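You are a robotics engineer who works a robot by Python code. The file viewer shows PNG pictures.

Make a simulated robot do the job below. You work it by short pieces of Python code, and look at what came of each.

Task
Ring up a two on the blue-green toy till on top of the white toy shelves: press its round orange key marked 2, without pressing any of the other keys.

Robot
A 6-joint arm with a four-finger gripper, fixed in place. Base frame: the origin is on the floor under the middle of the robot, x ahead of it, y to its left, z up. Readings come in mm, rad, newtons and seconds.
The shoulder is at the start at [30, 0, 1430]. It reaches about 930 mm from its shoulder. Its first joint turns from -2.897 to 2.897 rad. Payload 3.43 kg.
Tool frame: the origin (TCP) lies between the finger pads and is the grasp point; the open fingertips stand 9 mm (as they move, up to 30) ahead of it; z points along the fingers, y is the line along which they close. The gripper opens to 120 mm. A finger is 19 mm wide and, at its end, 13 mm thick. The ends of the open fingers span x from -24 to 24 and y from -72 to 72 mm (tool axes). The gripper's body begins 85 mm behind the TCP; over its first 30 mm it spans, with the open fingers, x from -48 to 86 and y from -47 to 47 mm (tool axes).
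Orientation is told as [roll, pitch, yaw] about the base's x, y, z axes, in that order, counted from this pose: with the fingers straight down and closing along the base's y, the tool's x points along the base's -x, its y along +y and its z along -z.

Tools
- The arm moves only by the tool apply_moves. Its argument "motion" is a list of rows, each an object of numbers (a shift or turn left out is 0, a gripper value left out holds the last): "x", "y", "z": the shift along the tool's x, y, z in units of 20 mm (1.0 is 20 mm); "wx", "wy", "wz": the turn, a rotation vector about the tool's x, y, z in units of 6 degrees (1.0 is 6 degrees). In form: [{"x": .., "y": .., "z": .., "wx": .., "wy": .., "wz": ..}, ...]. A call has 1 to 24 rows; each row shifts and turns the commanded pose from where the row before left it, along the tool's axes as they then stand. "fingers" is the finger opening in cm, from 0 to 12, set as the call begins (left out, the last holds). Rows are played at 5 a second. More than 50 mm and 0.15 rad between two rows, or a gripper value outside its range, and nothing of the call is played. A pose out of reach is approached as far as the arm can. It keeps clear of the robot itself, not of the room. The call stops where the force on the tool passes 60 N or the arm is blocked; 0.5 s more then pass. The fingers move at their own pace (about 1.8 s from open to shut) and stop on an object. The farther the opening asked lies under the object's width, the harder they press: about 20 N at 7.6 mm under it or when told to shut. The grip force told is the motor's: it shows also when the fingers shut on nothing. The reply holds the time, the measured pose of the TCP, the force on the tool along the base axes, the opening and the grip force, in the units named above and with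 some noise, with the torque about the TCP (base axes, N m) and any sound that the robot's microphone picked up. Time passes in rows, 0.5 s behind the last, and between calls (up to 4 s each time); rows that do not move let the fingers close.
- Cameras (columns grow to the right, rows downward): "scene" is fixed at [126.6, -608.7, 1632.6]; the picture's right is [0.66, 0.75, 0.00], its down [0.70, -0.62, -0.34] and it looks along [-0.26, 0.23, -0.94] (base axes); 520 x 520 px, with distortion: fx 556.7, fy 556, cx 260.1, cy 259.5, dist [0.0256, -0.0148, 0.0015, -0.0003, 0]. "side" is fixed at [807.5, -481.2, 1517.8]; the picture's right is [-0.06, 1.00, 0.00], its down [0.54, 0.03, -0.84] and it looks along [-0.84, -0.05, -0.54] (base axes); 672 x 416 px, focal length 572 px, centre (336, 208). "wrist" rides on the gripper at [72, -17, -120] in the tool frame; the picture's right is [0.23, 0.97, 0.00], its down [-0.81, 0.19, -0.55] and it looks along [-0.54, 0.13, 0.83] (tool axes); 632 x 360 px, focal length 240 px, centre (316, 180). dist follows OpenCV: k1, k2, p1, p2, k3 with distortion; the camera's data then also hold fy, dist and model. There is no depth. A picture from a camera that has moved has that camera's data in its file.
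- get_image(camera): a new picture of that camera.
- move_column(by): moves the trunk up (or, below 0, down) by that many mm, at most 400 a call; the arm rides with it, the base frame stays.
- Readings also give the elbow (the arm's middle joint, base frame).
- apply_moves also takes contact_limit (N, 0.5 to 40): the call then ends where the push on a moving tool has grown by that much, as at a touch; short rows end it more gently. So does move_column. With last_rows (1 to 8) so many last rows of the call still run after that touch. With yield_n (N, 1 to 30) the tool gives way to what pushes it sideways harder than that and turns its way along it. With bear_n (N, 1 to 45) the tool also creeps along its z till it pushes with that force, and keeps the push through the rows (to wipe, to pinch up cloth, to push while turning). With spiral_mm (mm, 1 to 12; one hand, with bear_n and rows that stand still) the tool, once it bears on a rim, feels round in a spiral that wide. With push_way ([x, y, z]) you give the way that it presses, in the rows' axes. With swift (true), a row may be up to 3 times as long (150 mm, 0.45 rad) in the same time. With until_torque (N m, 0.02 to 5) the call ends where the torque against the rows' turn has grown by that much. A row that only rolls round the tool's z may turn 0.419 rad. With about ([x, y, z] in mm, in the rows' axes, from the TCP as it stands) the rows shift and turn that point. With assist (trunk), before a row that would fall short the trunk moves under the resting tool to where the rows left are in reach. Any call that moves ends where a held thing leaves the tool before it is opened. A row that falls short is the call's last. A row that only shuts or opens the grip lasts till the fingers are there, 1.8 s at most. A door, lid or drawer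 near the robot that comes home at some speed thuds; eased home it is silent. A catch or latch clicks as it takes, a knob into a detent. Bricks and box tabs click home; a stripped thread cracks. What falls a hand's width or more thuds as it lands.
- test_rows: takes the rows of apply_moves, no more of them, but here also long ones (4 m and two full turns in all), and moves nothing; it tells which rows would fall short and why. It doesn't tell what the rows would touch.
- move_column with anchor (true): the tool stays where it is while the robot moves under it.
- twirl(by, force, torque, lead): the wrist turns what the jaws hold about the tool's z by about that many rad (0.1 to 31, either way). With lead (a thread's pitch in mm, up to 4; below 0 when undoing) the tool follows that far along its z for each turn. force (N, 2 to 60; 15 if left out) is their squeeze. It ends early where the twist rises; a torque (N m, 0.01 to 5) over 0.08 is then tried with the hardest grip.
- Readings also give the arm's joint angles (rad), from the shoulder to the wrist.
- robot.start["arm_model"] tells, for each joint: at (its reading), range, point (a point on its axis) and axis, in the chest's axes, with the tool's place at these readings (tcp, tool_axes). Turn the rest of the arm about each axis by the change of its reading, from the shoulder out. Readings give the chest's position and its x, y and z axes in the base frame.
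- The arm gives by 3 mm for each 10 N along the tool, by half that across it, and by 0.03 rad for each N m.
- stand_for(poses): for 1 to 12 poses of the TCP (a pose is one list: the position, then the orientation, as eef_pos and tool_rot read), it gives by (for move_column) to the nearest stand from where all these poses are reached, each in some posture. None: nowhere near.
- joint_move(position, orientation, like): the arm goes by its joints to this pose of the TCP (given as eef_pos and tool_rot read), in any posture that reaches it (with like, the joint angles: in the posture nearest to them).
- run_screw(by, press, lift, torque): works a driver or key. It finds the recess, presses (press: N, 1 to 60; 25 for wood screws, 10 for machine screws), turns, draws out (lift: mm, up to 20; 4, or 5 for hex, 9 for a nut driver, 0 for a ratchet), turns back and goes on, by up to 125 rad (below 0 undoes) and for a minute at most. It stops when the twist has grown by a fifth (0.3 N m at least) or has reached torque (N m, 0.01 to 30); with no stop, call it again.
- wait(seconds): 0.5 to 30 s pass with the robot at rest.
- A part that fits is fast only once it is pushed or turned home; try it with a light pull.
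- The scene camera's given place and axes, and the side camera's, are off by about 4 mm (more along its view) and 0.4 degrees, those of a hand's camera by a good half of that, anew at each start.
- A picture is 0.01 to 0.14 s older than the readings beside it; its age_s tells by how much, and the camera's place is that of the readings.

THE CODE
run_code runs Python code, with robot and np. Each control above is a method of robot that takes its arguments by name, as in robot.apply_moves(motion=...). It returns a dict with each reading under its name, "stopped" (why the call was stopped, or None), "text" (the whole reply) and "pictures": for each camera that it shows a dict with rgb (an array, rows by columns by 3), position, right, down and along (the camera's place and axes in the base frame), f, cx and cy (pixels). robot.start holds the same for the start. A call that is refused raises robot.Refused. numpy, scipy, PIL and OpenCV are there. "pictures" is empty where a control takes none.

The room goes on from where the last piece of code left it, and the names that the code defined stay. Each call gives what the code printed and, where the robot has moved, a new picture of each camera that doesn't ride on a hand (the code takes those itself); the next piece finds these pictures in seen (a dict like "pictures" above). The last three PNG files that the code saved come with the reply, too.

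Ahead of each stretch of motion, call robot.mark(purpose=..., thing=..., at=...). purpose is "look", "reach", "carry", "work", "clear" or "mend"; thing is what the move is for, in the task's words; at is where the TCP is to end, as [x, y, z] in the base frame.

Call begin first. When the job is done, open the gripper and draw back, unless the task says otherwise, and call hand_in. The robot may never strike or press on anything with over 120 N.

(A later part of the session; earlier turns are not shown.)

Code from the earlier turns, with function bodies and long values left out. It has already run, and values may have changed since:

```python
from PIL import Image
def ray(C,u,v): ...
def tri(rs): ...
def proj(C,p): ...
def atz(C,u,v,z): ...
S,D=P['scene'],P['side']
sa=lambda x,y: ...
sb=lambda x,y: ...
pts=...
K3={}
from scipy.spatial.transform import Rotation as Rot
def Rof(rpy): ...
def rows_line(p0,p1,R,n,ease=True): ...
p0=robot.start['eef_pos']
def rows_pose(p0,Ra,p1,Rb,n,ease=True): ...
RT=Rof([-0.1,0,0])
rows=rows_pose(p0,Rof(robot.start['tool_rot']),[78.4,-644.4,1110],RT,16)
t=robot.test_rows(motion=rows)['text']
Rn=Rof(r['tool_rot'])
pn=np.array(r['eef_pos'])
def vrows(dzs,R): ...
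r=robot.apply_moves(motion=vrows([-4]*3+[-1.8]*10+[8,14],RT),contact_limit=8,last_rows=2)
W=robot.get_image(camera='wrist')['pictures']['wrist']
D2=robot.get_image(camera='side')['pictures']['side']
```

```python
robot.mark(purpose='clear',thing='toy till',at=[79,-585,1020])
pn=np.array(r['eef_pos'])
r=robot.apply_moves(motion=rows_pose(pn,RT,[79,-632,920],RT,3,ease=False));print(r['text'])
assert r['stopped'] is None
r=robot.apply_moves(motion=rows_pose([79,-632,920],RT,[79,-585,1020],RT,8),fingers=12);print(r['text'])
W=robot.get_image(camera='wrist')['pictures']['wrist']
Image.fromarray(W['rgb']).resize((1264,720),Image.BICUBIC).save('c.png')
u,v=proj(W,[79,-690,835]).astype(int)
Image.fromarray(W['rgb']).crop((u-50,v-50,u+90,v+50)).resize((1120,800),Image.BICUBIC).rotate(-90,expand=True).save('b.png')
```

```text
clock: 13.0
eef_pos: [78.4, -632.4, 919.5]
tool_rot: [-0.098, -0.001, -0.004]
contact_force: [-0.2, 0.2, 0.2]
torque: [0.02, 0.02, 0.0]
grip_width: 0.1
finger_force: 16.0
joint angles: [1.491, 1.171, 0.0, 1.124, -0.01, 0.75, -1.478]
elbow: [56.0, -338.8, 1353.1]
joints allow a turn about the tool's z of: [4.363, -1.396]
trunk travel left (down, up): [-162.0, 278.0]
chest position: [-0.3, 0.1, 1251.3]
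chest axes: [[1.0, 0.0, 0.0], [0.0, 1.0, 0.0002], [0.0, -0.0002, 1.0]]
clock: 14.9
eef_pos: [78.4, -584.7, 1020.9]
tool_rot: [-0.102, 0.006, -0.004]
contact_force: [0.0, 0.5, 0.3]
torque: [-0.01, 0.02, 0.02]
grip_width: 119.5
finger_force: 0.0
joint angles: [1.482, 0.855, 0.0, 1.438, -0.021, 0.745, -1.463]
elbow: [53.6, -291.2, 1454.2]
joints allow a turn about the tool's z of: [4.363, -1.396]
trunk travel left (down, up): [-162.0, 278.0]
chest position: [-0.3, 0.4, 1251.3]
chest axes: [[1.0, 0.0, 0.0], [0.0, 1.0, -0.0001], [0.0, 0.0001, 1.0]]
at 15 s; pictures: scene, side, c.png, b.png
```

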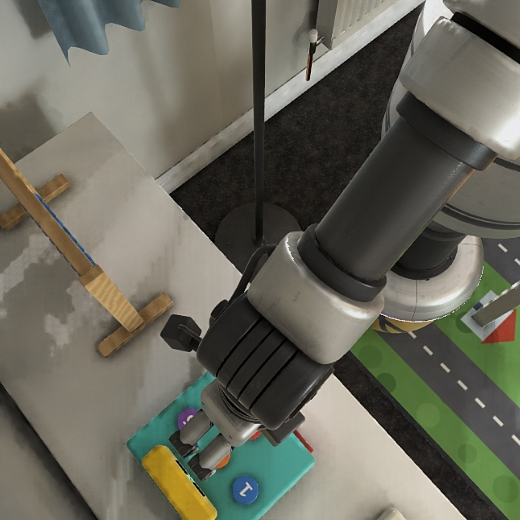

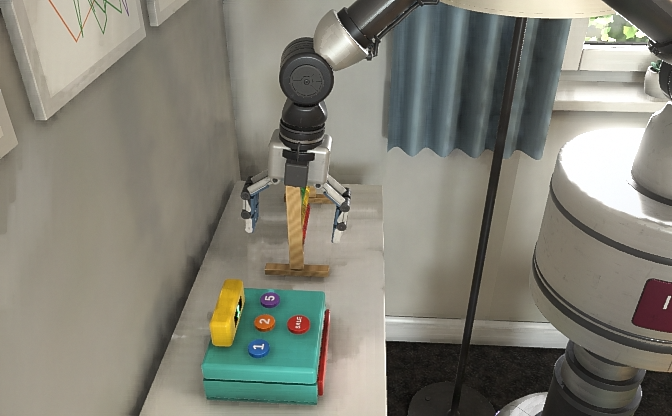

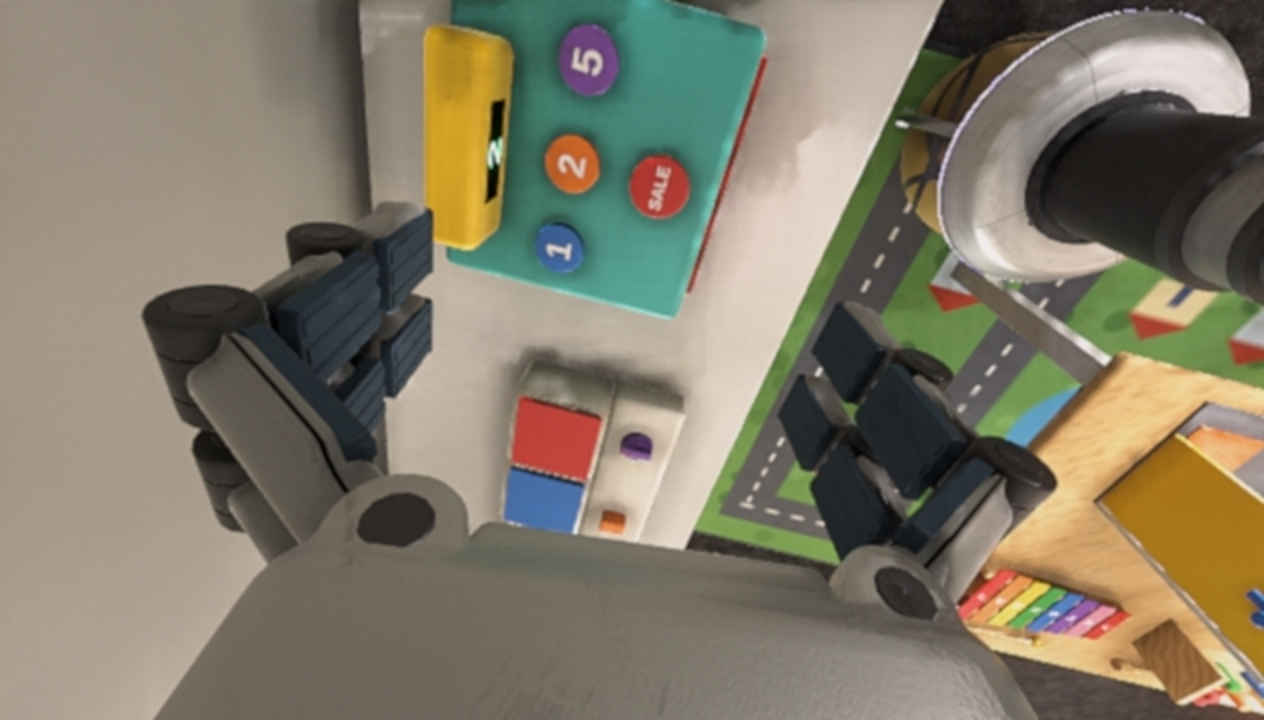

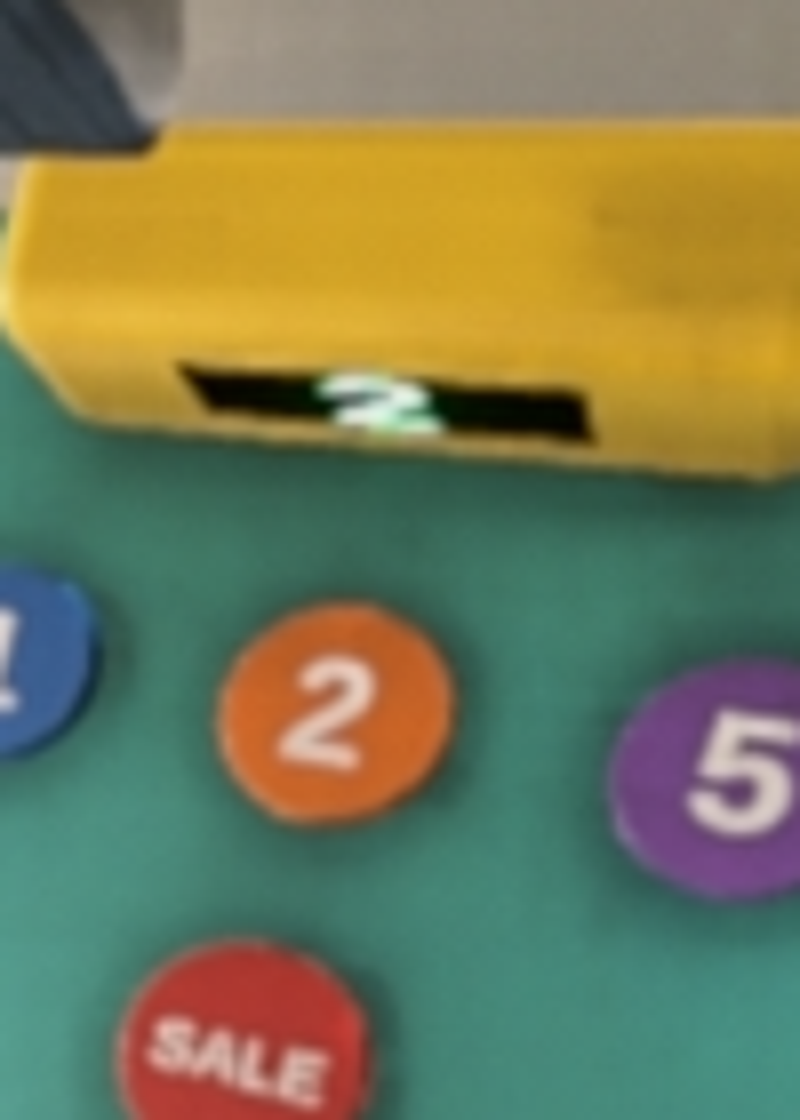

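Request:
hand_in()

```text
Handed in.
```

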